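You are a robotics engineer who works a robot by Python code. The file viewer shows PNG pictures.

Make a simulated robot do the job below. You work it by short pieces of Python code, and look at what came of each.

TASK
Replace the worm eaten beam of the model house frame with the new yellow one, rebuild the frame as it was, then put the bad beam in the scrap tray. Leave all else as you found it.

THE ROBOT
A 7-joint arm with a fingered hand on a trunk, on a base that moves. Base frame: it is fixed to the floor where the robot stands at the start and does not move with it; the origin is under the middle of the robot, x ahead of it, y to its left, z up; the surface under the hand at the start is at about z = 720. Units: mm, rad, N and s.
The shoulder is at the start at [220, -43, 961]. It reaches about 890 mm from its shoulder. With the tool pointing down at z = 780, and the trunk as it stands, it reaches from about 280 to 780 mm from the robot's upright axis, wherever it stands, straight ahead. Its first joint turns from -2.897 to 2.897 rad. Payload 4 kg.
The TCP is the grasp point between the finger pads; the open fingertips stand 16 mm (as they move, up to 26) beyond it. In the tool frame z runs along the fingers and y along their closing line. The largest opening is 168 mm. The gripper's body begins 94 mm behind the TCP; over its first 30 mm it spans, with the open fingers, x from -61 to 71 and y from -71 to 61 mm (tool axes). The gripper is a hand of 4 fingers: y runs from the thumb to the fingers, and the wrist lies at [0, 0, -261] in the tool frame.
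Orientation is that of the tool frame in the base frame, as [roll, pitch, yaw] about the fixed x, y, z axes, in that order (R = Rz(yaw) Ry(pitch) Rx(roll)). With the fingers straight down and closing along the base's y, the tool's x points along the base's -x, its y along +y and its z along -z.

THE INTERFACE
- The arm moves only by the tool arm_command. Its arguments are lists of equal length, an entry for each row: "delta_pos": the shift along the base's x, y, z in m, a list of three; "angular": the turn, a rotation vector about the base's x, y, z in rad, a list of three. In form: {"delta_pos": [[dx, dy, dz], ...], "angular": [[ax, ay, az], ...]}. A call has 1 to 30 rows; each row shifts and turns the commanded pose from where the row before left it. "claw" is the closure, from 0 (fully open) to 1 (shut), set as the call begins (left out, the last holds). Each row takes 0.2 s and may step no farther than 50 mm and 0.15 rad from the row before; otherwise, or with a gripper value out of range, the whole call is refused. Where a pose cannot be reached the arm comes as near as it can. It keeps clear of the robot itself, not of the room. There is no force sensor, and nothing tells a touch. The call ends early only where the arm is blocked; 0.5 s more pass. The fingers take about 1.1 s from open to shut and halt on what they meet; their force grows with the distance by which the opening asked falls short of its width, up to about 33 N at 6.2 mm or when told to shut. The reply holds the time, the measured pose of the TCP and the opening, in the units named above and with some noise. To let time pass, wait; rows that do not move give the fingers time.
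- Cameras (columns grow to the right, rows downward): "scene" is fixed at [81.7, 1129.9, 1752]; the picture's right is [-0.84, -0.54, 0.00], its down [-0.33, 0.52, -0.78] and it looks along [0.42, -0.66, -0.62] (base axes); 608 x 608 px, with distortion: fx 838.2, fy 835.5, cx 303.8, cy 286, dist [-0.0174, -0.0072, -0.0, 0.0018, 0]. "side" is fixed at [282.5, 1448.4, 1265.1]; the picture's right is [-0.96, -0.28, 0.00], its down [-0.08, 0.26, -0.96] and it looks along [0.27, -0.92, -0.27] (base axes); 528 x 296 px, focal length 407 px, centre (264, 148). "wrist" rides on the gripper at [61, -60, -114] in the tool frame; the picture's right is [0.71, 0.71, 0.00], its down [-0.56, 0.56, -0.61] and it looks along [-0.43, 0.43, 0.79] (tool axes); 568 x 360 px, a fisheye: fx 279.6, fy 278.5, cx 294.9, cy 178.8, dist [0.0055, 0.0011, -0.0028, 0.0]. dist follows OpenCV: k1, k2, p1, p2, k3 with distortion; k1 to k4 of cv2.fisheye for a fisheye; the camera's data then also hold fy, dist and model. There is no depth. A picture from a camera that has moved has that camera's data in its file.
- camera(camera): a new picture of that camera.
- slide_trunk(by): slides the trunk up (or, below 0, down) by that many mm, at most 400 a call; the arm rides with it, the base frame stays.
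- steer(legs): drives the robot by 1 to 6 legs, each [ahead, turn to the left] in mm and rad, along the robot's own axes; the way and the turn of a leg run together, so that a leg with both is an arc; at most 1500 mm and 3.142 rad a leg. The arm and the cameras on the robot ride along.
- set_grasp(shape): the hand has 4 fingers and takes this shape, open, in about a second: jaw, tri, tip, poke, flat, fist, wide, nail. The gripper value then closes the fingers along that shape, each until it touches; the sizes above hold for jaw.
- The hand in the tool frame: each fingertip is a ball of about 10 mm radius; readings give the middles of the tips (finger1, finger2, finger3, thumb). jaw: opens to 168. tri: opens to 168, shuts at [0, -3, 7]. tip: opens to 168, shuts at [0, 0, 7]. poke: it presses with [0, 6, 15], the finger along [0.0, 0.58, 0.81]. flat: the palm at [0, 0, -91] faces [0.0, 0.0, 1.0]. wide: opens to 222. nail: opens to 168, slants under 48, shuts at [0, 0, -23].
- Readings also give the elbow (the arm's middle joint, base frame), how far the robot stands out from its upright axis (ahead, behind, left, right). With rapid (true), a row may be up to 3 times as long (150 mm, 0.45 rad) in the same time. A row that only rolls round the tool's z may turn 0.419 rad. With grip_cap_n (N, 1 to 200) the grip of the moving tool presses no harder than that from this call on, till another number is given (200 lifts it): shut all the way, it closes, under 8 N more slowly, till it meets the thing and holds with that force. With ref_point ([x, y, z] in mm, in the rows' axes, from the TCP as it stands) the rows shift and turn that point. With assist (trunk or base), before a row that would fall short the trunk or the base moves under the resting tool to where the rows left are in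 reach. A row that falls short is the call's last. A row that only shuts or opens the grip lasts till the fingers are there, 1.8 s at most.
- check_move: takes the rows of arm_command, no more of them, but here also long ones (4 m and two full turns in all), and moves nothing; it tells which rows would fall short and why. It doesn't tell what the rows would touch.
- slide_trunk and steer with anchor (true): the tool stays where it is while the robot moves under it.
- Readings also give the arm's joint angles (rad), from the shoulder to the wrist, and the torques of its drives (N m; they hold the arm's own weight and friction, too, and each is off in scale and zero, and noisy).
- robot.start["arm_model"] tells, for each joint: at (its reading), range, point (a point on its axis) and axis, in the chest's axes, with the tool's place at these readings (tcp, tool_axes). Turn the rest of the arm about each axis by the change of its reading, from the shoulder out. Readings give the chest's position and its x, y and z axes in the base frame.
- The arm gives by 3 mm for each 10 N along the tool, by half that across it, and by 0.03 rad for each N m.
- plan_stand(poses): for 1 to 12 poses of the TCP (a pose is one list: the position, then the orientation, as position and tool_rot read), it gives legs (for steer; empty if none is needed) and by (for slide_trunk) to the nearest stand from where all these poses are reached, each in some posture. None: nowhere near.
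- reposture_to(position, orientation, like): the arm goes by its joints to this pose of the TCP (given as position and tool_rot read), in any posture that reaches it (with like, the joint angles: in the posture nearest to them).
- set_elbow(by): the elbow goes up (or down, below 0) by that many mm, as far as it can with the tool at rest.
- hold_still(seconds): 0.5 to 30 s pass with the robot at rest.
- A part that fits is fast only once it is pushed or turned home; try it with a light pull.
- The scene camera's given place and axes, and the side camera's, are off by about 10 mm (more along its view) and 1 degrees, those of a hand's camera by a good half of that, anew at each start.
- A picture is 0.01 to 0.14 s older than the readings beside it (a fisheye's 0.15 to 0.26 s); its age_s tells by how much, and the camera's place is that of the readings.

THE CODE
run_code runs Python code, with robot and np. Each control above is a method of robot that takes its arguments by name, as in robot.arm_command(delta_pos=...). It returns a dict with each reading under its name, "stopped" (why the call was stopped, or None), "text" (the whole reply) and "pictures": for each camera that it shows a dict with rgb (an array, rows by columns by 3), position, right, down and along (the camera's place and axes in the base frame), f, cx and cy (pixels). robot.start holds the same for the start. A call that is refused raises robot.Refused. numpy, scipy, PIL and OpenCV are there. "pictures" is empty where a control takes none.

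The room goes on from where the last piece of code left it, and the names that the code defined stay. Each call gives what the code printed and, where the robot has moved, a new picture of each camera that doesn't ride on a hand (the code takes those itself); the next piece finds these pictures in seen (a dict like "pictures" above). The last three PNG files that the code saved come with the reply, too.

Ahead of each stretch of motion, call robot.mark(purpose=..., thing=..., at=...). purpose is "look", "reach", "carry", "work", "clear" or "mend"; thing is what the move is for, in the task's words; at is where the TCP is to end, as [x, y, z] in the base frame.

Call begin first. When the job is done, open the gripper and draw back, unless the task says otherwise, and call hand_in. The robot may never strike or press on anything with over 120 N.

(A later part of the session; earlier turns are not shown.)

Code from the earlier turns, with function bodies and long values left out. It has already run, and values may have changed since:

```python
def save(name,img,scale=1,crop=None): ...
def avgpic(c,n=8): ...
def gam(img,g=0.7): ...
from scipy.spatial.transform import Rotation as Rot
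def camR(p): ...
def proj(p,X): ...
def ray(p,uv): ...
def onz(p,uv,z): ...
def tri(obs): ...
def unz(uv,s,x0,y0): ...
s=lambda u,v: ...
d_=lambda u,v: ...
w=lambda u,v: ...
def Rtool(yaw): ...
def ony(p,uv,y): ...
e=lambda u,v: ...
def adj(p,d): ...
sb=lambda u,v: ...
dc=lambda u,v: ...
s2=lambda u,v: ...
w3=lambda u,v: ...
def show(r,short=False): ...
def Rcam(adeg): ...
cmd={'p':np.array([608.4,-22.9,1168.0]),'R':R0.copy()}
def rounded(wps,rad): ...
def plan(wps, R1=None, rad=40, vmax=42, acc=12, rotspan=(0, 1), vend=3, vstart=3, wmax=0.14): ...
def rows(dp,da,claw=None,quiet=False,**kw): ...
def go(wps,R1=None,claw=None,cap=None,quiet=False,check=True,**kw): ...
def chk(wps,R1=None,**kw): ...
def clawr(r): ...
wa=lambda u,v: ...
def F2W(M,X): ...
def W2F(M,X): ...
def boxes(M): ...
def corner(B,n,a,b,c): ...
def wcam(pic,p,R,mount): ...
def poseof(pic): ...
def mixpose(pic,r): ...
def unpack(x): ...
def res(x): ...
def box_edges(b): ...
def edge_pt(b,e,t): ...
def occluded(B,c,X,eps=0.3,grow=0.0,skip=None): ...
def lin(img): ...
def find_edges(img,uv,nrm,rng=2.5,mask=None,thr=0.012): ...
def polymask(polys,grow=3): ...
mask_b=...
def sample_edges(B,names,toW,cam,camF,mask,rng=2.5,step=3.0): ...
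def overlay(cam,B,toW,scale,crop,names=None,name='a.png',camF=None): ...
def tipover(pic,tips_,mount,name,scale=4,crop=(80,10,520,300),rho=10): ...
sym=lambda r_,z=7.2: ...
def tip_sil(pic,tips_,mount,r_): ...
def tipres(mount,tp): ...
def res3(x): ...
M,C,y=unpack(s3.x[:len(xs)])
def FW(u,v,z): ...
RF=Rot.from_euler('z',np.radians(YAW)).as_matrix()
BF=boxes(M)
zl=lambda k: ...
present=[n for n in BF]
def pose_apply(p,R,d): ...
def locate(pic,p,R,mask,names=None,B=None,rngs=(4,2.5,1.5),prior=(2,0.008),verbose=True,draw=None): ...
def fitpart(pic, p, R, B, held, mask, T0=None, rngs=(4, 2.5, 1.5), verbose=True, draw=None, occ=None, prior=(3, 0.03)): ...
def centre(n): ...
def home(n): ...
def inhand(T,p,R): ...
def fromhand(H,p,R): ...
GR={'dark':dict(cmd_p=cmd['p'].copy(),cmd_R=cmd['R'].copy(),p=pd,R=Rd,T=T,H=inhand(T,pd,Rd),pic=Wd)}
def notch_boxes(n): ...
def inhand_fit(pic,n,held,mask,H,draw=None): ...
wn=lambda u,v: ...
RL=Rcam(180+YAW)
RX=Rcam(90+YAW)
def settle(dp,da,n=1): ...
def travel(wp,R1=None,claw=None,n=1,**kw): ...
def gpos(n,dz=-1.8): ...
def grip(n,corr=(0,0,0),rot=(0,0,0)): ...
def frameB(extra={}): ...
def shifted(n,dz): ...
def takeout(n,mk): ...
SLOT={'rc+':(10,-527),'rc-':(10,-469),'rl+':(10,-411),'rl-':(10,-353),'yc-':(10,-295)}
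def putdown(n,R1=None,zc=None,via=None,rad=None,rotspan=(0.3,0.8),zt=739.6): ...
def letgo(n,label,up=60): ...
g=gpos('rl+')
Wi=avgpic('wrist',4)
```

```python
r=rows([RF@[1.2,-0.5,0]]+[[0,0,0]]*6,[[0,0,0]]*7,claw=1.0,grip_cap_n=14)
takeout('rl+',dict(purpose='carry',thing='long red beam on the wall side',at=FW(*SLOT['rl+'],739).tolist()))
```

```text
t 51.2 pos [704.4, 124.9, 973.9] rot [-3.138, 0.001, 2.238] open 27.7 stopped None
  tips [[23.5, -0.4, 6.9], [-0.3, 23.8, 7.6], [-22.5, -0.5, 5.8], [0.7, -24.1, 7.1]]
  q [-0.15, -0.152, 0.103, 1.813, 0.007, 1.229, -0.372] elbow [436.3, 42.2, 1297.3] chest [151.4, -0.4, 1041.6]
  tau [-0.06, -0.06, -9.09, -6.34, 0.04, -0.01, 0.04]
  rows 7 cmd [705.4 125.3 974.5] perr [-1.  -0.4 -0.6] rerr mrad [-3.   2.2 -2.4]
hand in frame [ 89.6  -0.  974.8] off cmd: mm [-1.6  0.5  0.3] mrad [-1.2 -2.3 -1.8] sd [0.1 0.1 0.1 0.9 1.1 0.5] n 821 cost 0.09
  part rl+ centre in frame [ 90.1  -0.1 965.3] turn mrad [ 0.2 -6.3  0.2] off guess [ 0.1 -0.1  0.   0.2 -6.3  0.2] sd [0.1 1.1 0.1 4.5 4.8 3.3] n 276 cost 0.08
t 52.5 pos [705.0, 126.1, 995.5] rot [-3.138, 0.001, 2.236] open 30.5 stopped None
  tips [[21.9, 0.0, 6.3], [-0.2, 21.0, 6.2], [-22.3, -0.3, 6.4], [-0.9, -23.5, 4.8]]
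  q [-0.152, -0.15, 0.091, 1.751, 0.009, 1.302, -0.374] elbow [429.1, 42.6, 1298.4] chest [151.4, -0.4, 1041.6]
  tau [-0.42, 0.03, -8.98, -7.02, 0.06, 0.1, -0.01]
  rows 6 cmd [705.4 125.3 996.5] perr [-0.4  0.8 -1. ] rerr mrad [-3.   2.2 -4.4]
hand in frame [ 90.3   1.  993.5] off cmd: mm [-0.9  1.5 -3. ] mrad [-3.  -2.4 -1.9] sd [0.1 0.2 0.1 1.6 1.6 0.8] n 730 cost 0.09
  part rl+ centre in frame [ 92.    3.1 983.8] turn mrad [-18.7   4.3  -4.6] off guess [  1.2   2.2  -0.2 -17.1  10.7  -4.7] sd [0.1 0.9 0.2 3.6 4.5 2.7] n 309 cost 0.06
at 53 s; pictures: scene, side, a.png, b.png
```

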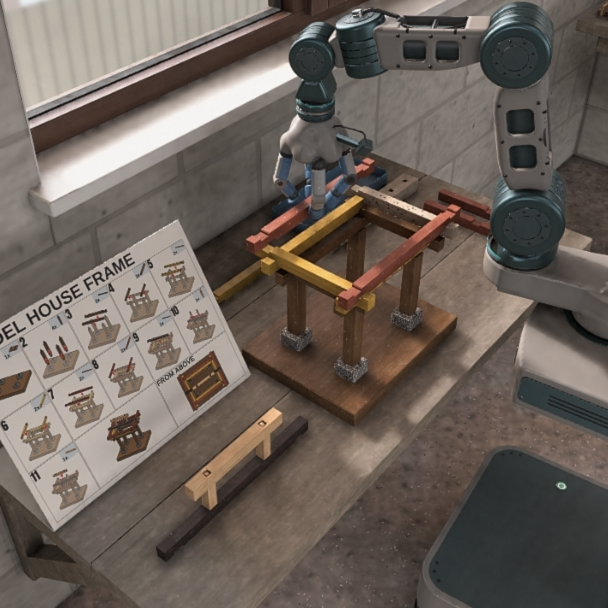

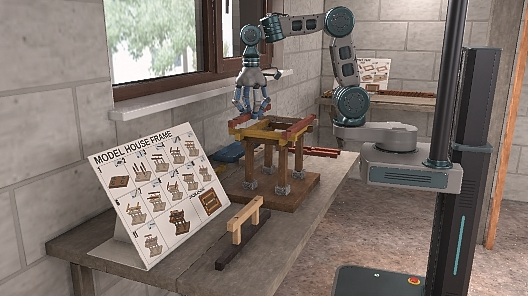

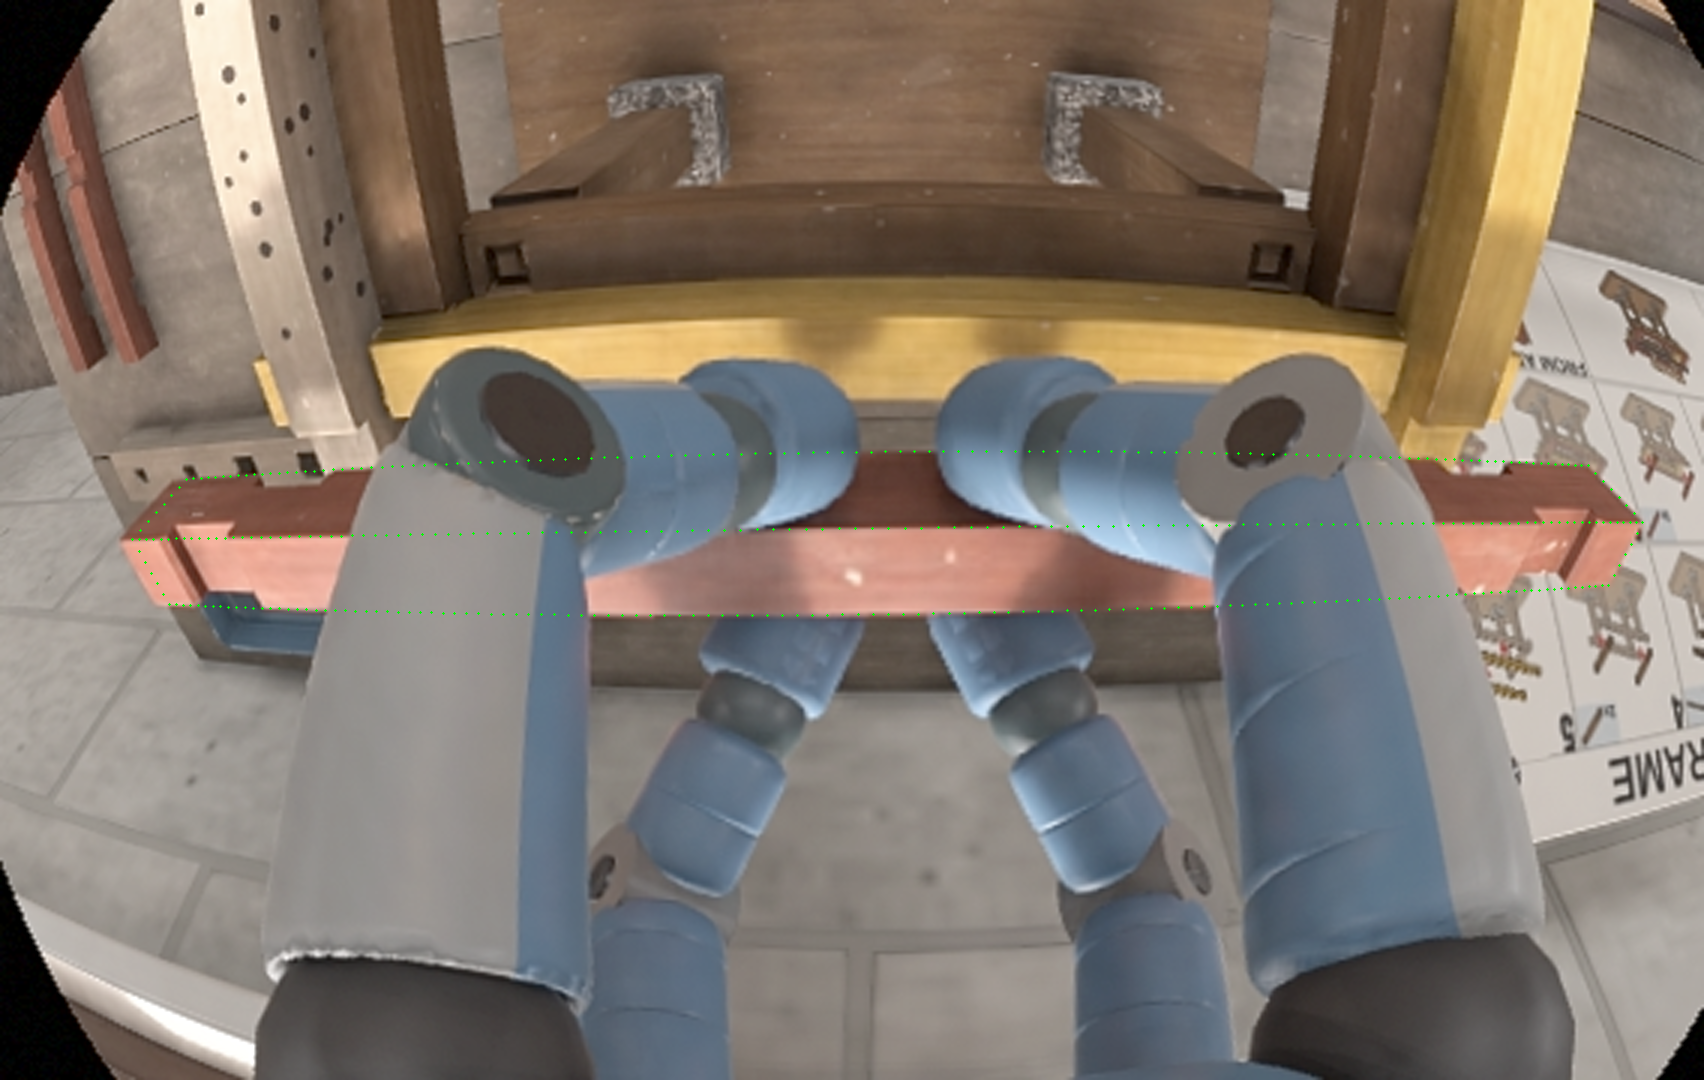

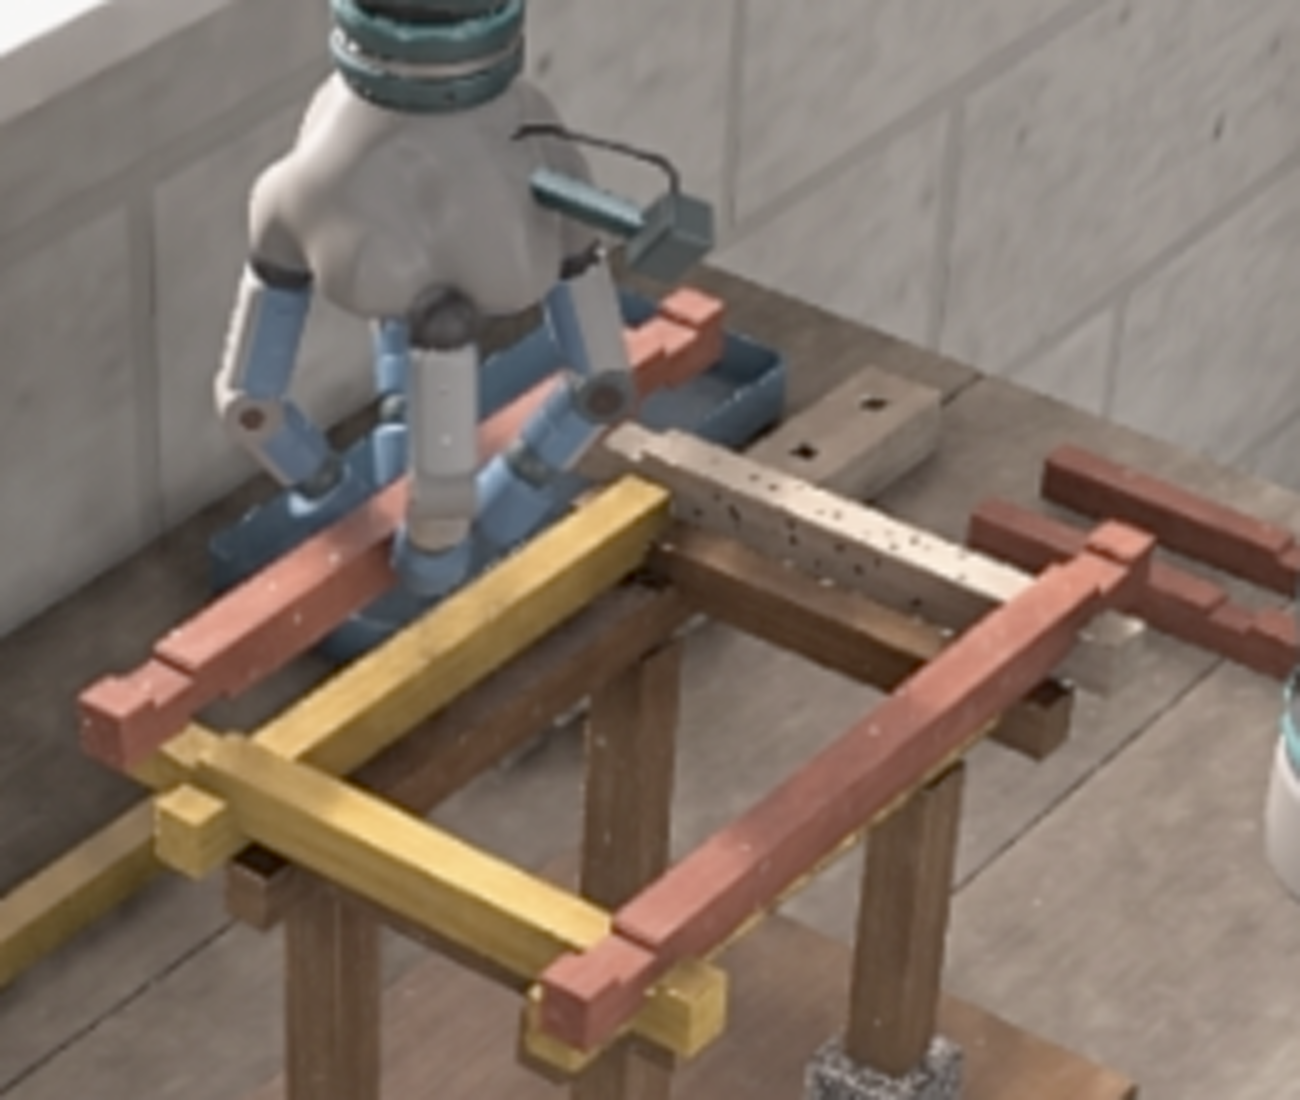

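```python
putdown('rl+',R1=RX,zc=cmd['p'][2]+22,rad=[(20,50),(120,170)],rotspan=(0.06,0.78),zt=740.0)
```

```text
t 57.8 pos [577.2, -272.1, 739.9] rot [-3.139, -0.002, 0.668] open 30.1 stopped None
  tips [[21.9, 0.0, 6.3], [0.1, 20.7, 6.1], [-21.0, 0.9, 6.5], [-0.2, -21.9, 4.3]]
  q [0.408, 0.363, 0.503, 2.258, -0.002, 0.382, 0.133] elbow [478.1, -177.9, 1253.6] chest [151.4, -0.6, 1041.6]
  tau [-0.05, -0.11, -11.04, -3.5, -0.01, 0.11, 0.01]
  rows 24 cmd [ 577.3 -273.1  740. ] perr [-0.1  1.  -0.1] rerr mrad [ 3.3  0.  -1.6]
  part rl+ centre in frame [   9.7 -411.5  732. ] turn mrad [   -5.7     9.7 -1574.6] off guess [-2.4  1.3  1.7 -4.2 -6.  -1.2] sd [1.  0.1 0.1 4.4 4.1 3. ] n 325 cost 0.07
at 58 s; pictures: scene, side, a.png
```

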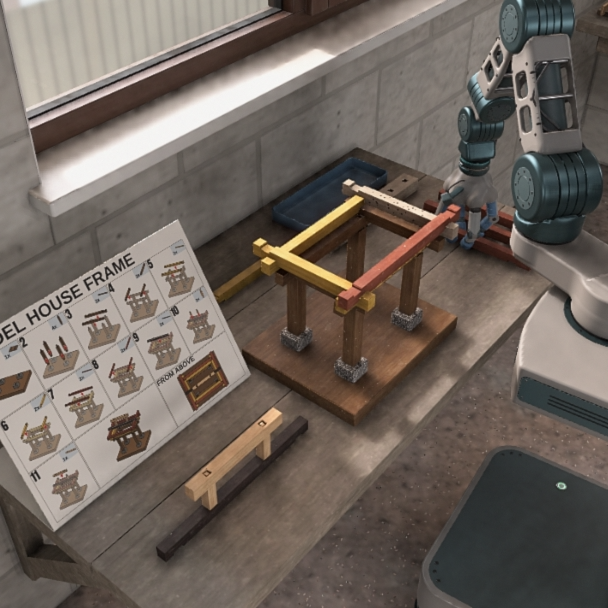

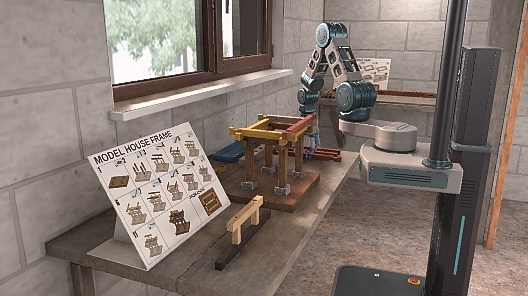

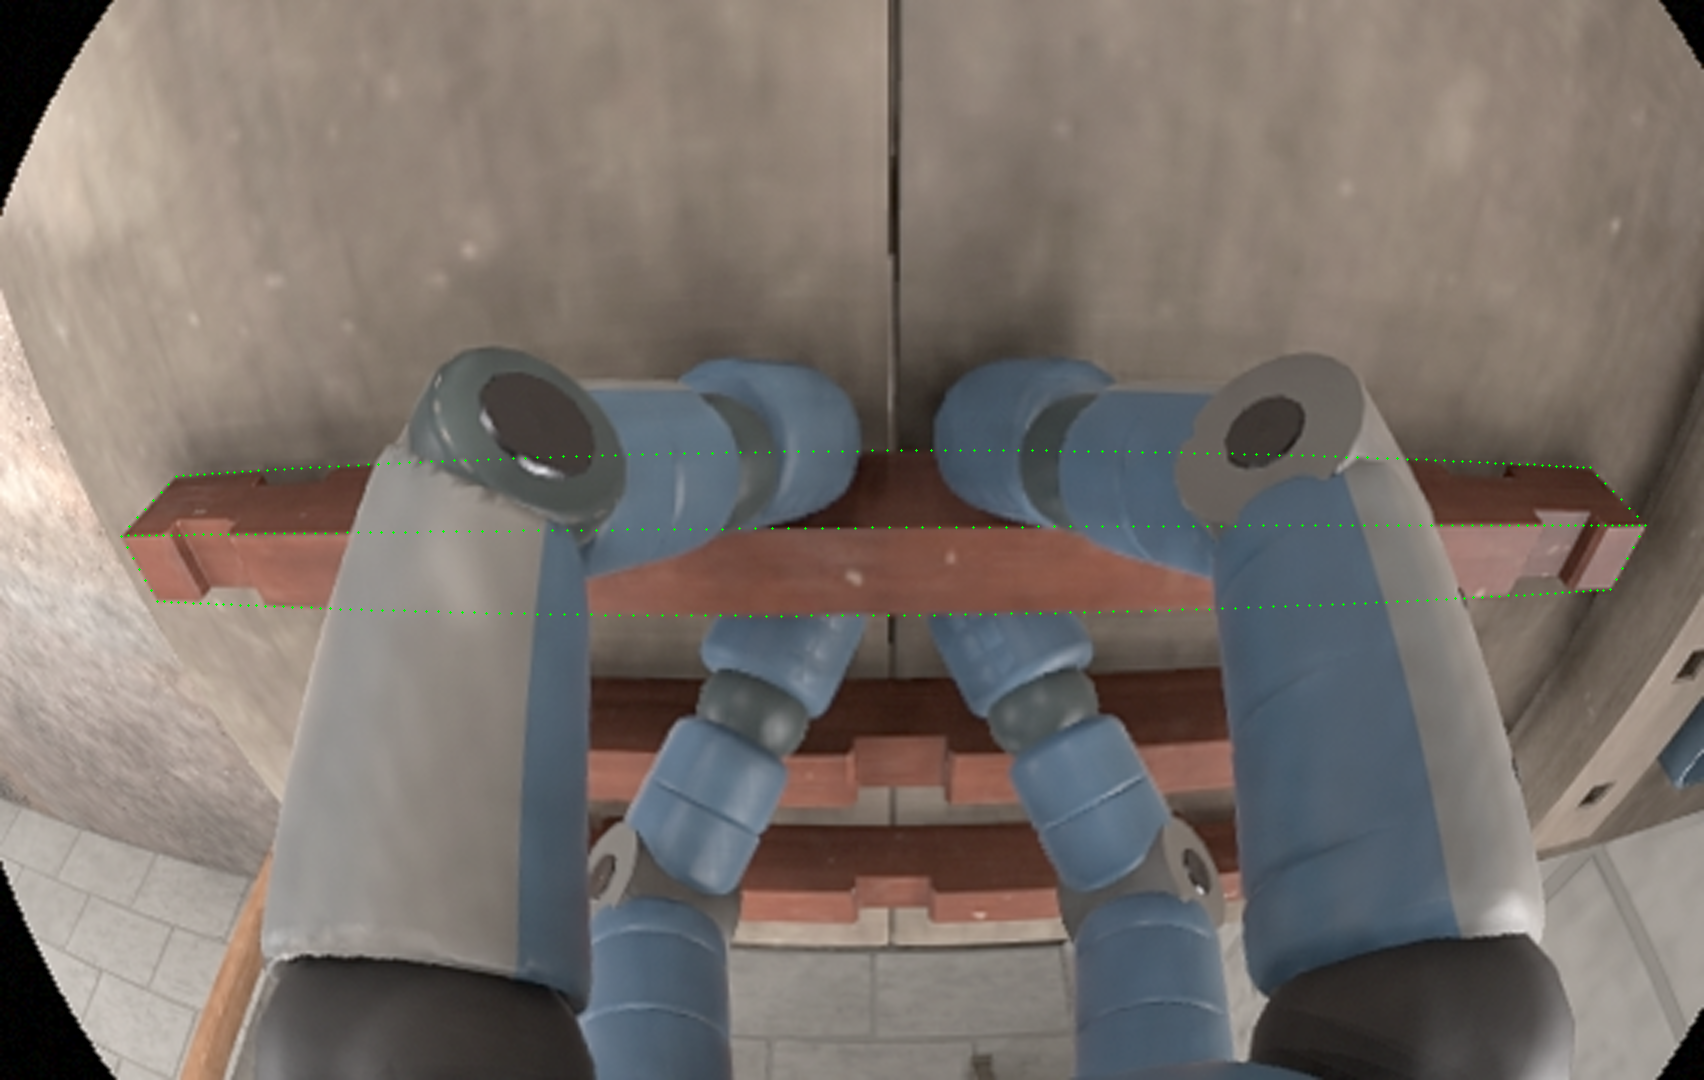

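```python
letgo('rl+','long red beam on the wall side')
g=gpos('rl-')
robot.mark(purpose='reach',thing='long red beam on the near side',at=g.tolist())
wp=[cmd['p']*[1,1,0]+[0,0,1040],FW(-10,-110,1040),g*[1,1,0]+[0,0,1040],g]
kw=dict(rad=[(220,150),60,(60,40)],vmax=47,acc=11,rotspan=(0.1,0.9))
chk(wp,RL,**kw)
chk([FW(-90,0,1040),g],RL)
```

```text
t 59.1 pos [577.2, -272.0, 740.2] rot [-3.139, -0.002, 0.668] open 65.5 stopped None
  rows 1 cmd [ 577.3 -273.1  740. ] perr [-0.1  1.1  0.2] rerr mrad [ 3.3  0.  -1.6]
  part rl+ centre in frame [  10.5 -411.5  729. ] turn mrad [  -14.6   -17.7 -1575.8] off guess [  0.8  -0.   -3.  -23.1 -11.7  -1.1] sd [1.1 0.1 0.1 4.1 4.8 3.4] n 330 cost 0.07
21 every row is in reach
fingertips at the last pose, as now bent (base frame): [[500.0, 180.0, 968.0], [559.0, 173.0, 967.0], [552.0, 114.0, 968.0], [494.0, 122.0, 968.0]]
18 every row is in reach
fingertips at the last pose, as now bent (base frame): [[499.0, 180.0, 968.0], [558.0, 173.0, 967.0], [551.0, 114.0, 968.0], [493.0, 121.0, 968.0]]
at 59 s; pictures: scene, side, c.png
```

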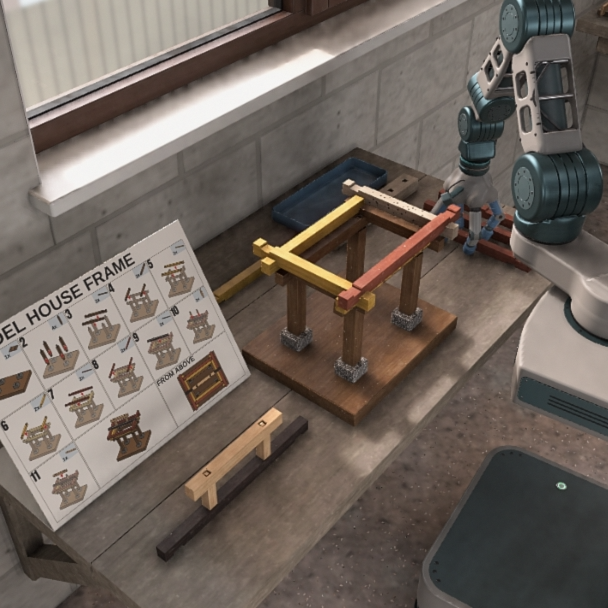

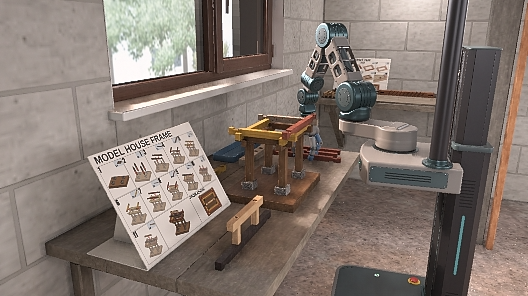

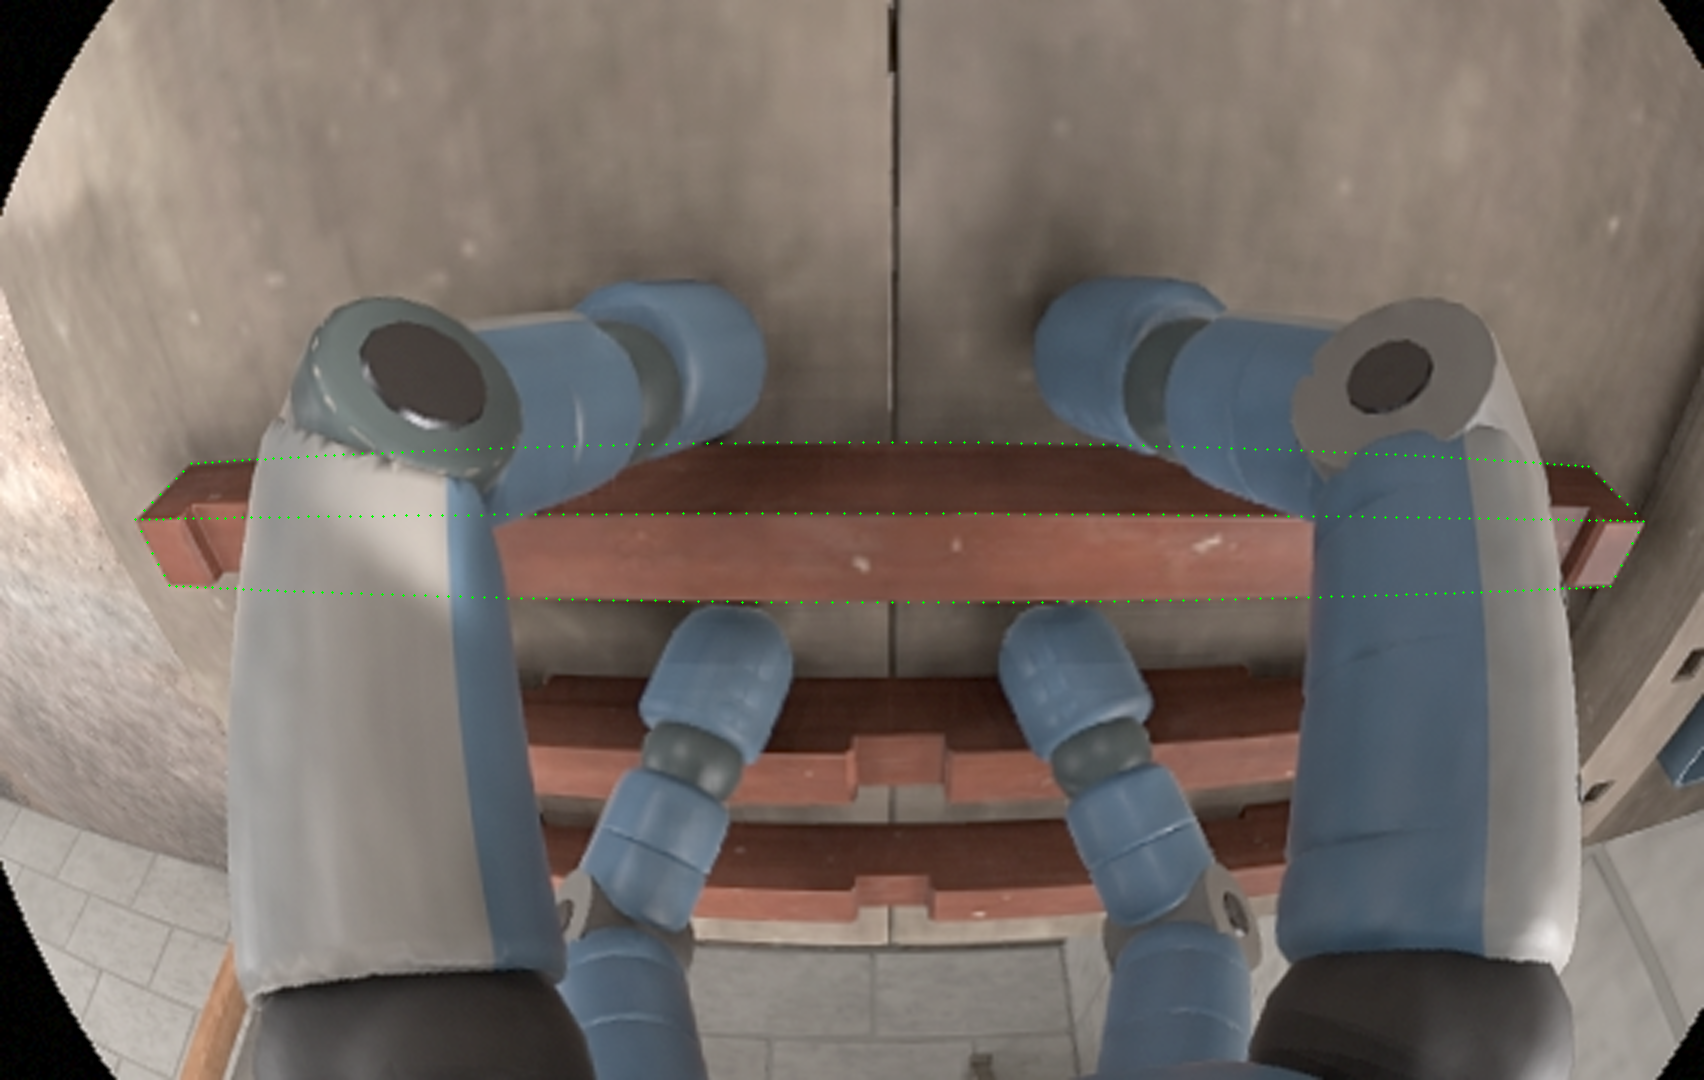

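```python
r=travel(wp,RL,**kw)
Wi=avgpic('wrist',4); Si=avgpic('scene',2); Di=avgpic('side',2)
p_,R_,d=locate(Wi,cmd['p'],cmd['R'],mask_b,draw='a.png')
save('b.png',gam(Di['rgb']),6,(220,20,400,190))
```

```text
t 63.7 pos [526.1, 148.2, 972.7] rot [-3.141, -0.002, 2.238] open 65.2 stopped None
  tips [[41.5, 0.4, 6.8], [-0.5, 41.8, 6.8], [-42.3, -0.2, 6.4], [-0.2, -41.1, 5.8]]
  q [-0.365, -0.143, -0.527, 2.402, 0.0, 1.271, -0.162] elbow [278.2, 9.7, 1283.9] chest [151.4, -0.4, 1041.6]
  tau [0.4, 0.24, -1.83, -6.22, -0.09, -0.01, 0.06]
  rows 22 cmd [525.5 146.7 974.5] perr [ 0.6  1.5 -1.8] rerr mrad [ 1.2  1.7 -2.4]
hand in frame [-89.8   1.3 976.4] off cmd: mm [0.2 1.3 1.9] mrad [ 0.1 -0.5  0.3] sd [0.1 0.3 0.1 1.6 0.5 1.1] n 481 cost 0.12
at 64 s; pictures: scene, side, a.png, b.png
```

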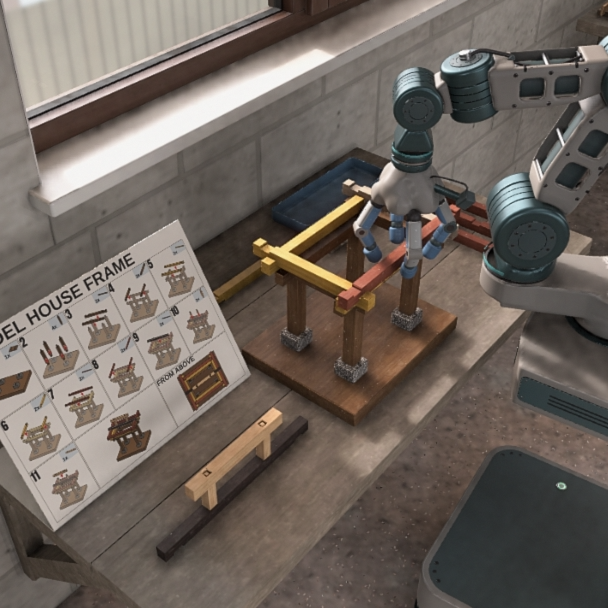

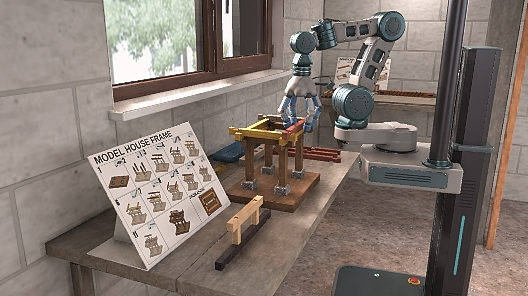

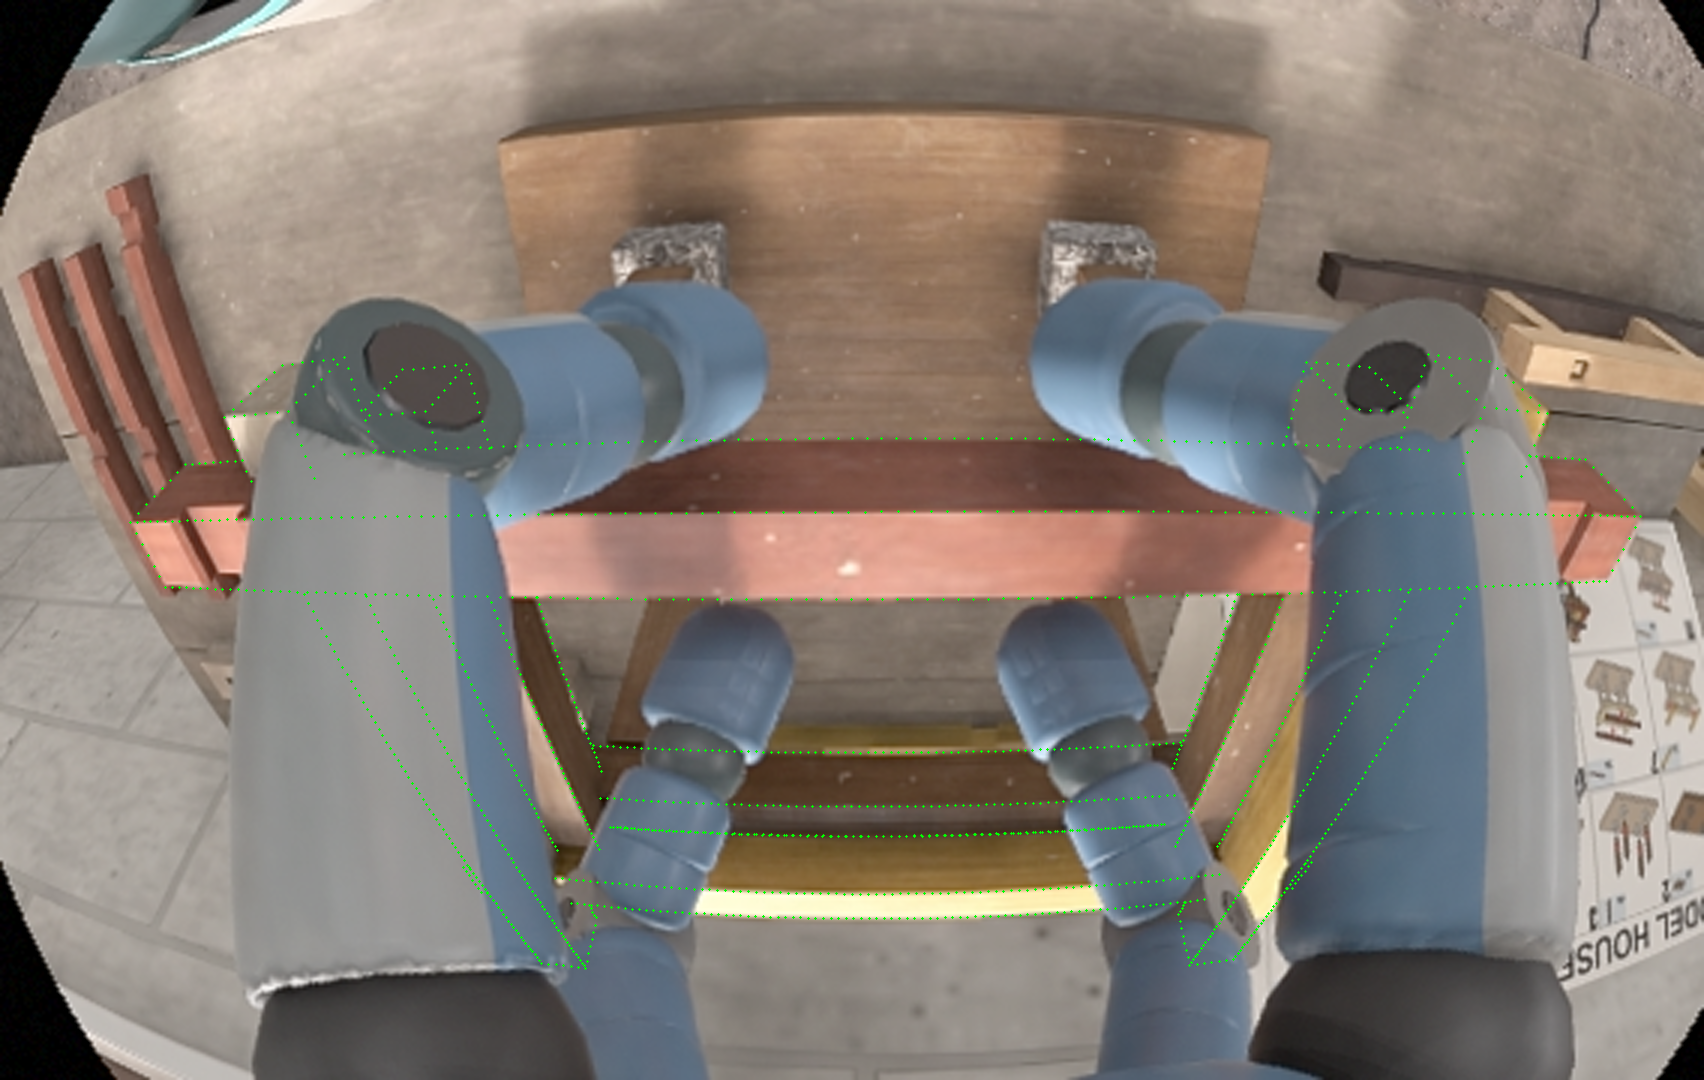

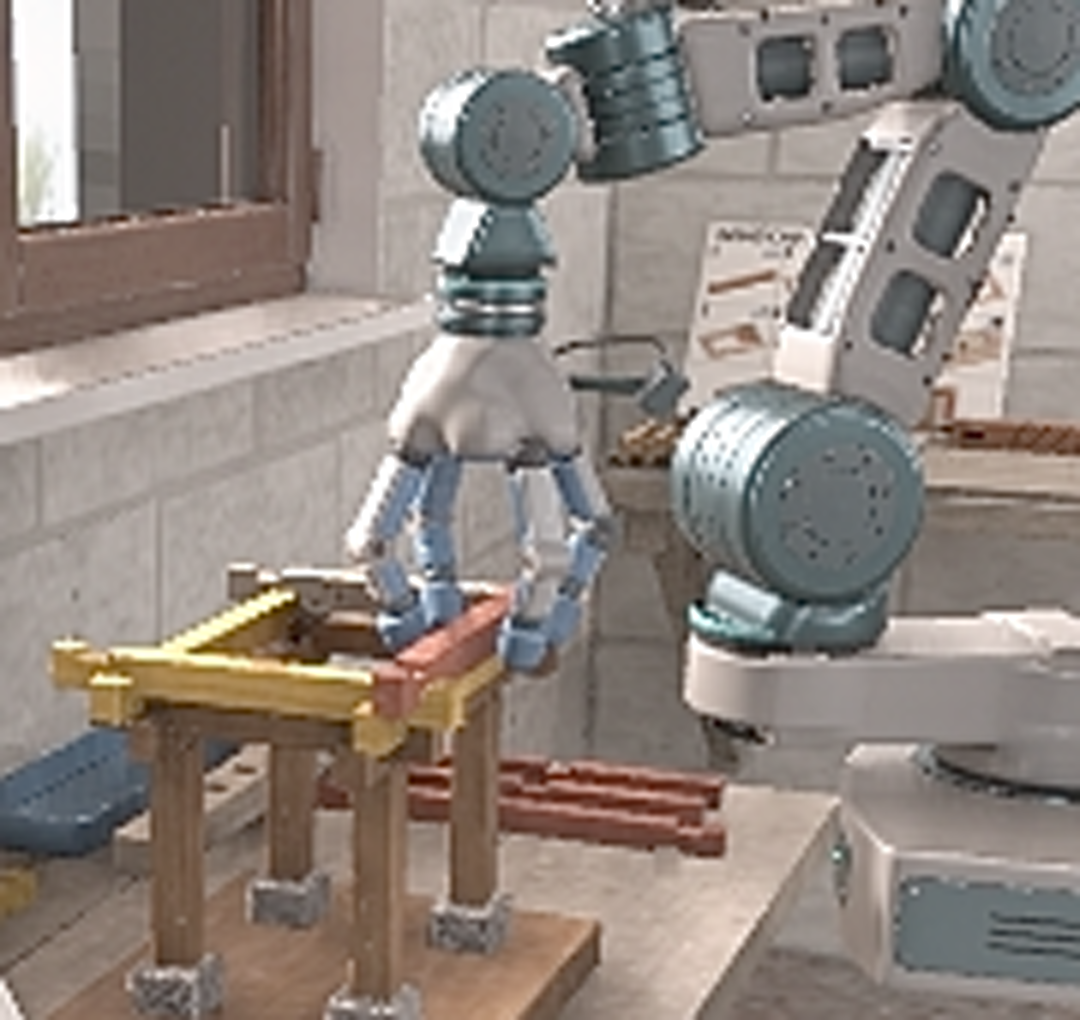

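```python
grip('rl-')
takeout('rl-',dict(purpose='carry',thing='long red beam on the near side',at=FW(*SLOT['rl-'],738).tolist()))
J1=np.array([211.4,-0.4])
def sweep(dp,da,n,H,others=None):
    p=cmd['p'].copy(); R=cmd['R'].copy(); b=BF[n]; out=[]
    Xb=np.vstack([edge_pt(b,e,np.linspace(0,1,25)) for e in box_edges(b)])
    Bo={k:BF[k] for k in present} if others is None else others
    for a,w_ in zip(dp,da):
        for k in range(2):
            p=p+a/2; R=Rot.from_rotvec(w_/2).as_matrix()@R
            t,Q,c=fromhand(H,p,R); X=t+(Xb-c)@Q.T
            camp=p+R@np.array([75,-75,-120.]); 
            dj=np.linalg.norm(X[:,:2]-J1,axis=1).min()
            def dist(X):
                Xf=W2F(M,X); return min(np.linalg.norm(np.maximum(0,np.maximum(np.array(bb[0::2])-Xf,Xf-np.array(bb[1::2]))),axis=1).min() for bb in Bo.values())
            out.append([*W2F(M,p)[0],dj,dist(X),dist(camp[None])])
    out=np.array(out); hi=out[:,2]>880
    print('min to J1 (high part)',out[hi,3].min().round(),'all',out[:,3].min().round(),'beam-frame',out[:,4].min().round(),out[4:-4,4].min().round(),'camera-frame',out[:,5].min().round()); return out
SLOT['rl-']=(18,-353)
zc=cmd['p'][2]+14
via=[FW(30,-110,zc)]; rad=[(14,30),70,(90,170)]
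dp,da=plan([cmd['p']*[1,1,0]+[0,0,zc]]+via+[FW(*SLOT['rl-'],zc),FW(*SLOT['rl-'],743)],RX,rad=rad,vmax=47,acc=11,vend=4,rotspan=(0.15,0.85))
print(len(dp)); o=sweep(dp,da,'rl-',GR['rl-']['H'])
```

```text
t 66.0 pos [526.1, 148.0, 972.8] rot [3.14, -0.002, 2.237] open 31.2 stopped None
  tips [[24.6, -1.0, 6.0], [0.0, 20.3, 5.9], [-21.7, 0.0, 5.2], [0.4, -22.6, 5.6]]
  q [-0.363, -0.141, -0.529, 2.402, -0.002, 1.269, -0.161] elbow [278.2, 9.7, 1283.9] chest [151.3, -0.4, 1041.6]
  tau [0.04, -0.01, -1.91, -6.76, -0.08, -0.07, 0.0]
  rows 1 cmd [525.5 146.7 974.5] perr [ 0.6  1.3 -1.7] rerr mrad [ 2.6 -0.  -3.4]
hand in frame [-89.8   1.4 973.5] off cmd: mm [ 0.2  1.4 -1. ] mrad [-2.5 -2.2 -4.7] sd [0.1 0.2 0.1 1.3 0.6 0.9] n 389 cost 0.13
  part rl- centre in frame [-89.9   0.8 965.2] turn mrad [-3.   1.2 -3. ] off guess [ 0.1  0.8 -0.1 -3.   1.2 -3. ] sd [0.1 1.1 0.1 4.5 4.7 3.4] n 280 cost 0.09
t 67.5 pos [525.6, 147.9, 996.1] rot [3.14, -0.002, 2.237] open 31.4 stopped None
  tips [[22.9, -0.7, 5.2], [0.0, 20.3, 5.9], [-20.8, 0.1, 5.1], [0.4, -22.6, 5.6]]
  q [-0.363, -0.143, -0.548, 2.339, -0.002, 1.349, -0.161] elbow [272.5, 4.4, 1282.4] chest [151.4, -0.4, 1041.6]
  tau [-0.36, -0.11, -1.53, -7.01, 0.0, 0.11, 0.04]
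  rows 6 cmd [525.5 146.7 996.5] perr [ 0.1  1.2 -0.4] rerr mrad [ 2.6 -0.  -3.4]
hand in frame [-90.7   0.8 994.5] off cmd: mm [-0.7  0.8 -2. ] mrad [-0.4 -1.9 -4.7] sd [0.1 0.4 0.1 2.6 0.8 1.2] n 249 cost 0.17
  part rl- centre in frame [-90.6  -0.1 986.7] turn mrad [-0.4 -1.8  2.4] off guess [ 0.  -0.3  0.4  0.5 -3.3  5.4] sd [0.1 1.  0.1 4.1 4.4 3. ] n 334 cost 0.1
21
min to J1 (high part) 289.0 all 289.0 beam-frame 17.0 27.0 camera-frame 113.0
at 68 s; pictures: scene, side, a.png, b.png
```

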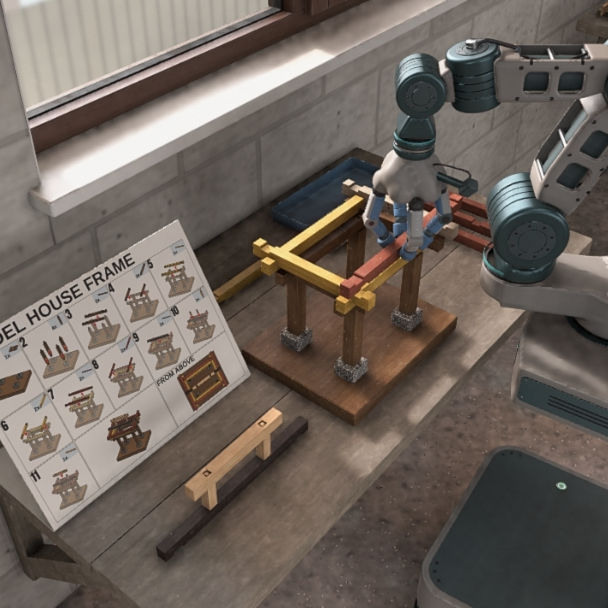

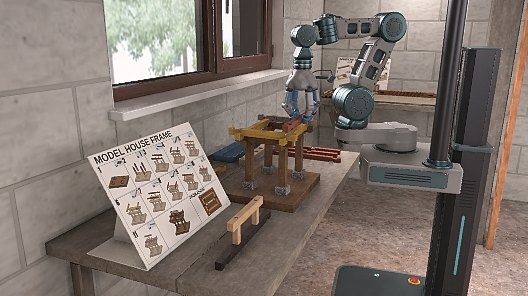

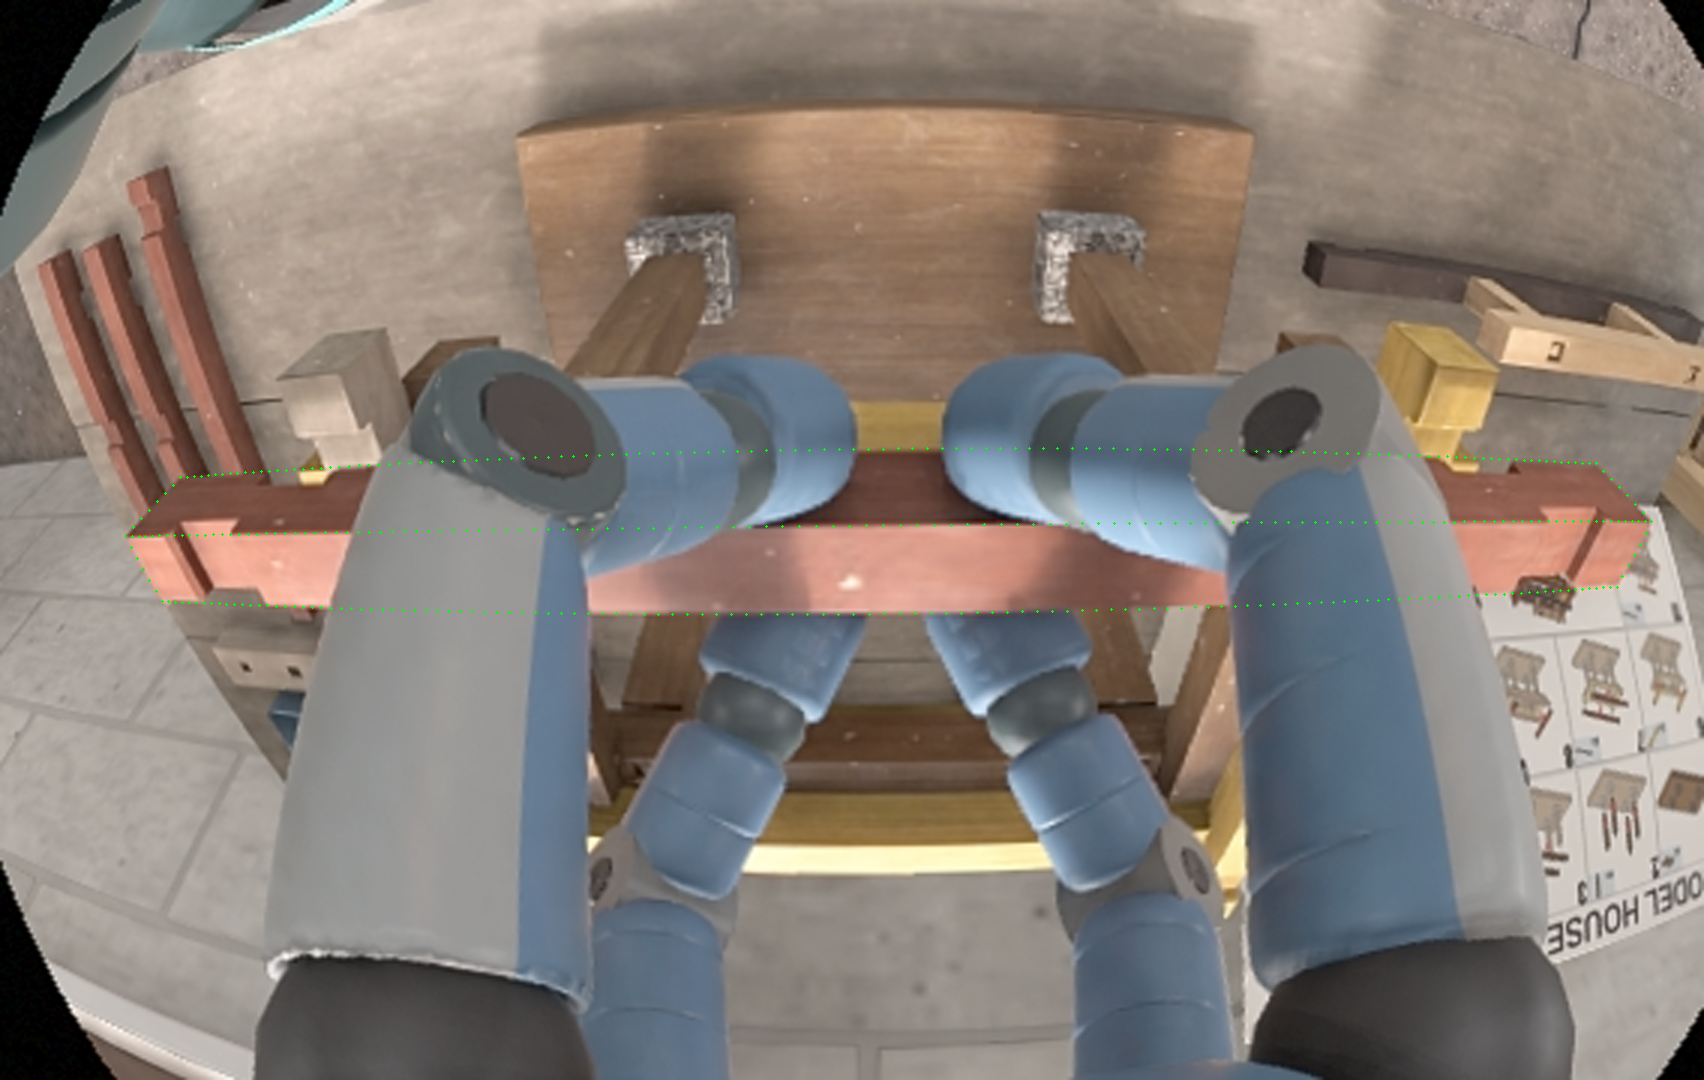

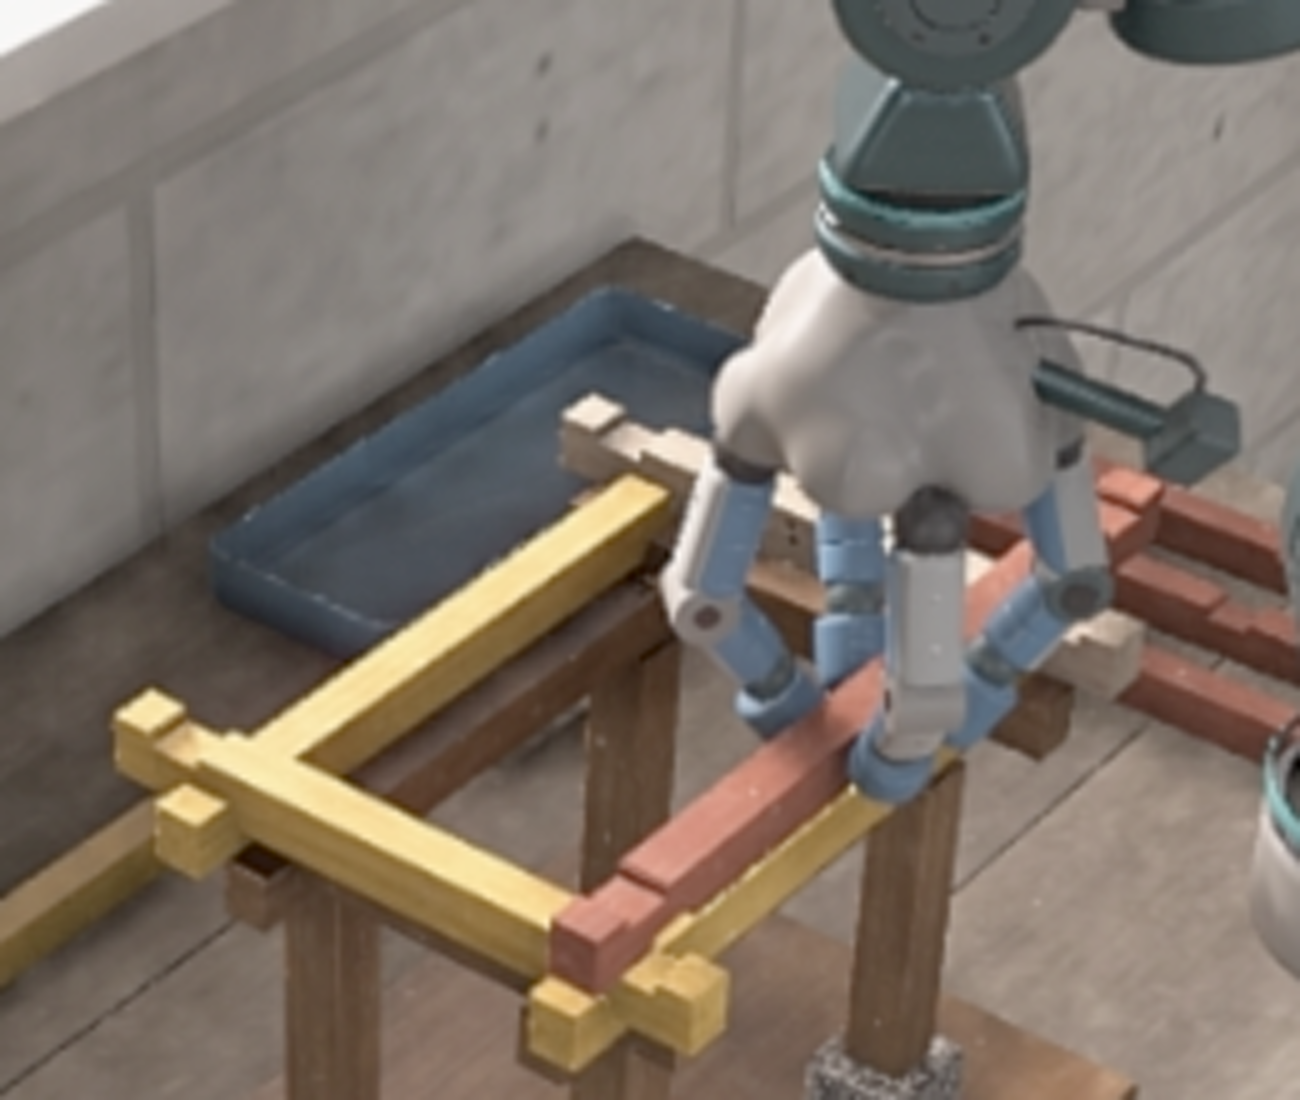

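```python
putdown('rl-',R1=RX,zc=zc,via=via,rad=rad,rotspan=(0.15,0.85),zt=737.8)
```

```text
t 72.8 pos [591.5, -216.0, 737.5] rot [3.141, -0.003, 0.671] open 31.7 stopped None
  tips [[22.3, -0.6, 5.5], [0.0, 20.3, 5.9], [-20.8, 0.1, 5.1], [0.2, -22.1, 5.3]]
  q [0.295, 0.356, 0.473, 2.337, -0.002, 0.33, 0.251] elbow [490.3, -141.2, 1259.9] chest [151.4, -0.6, 1041.6]
  tau [-0.08, -0.11, -10.29, -2.9, -0.01, 0.04, 0.04]
  rows 24 cmd [ 592.  -216.4  737.8] perr [-0.5  0.4 -0.3] rerr mrad [ 1.4 -2.7  1.4]
  part rl- centre in frame [  17.1 -353.1  730. ] turn mrad [   -5.8     2.7 -1561. ] off guess [-0.  -0.1  0.1 -2.1  5.4  2.7] sd [0.9 0.1 0.1 4.5 3.9 2.8] n 332 cost 0.06
at 73 s; pictures: scene, side, a.png
```

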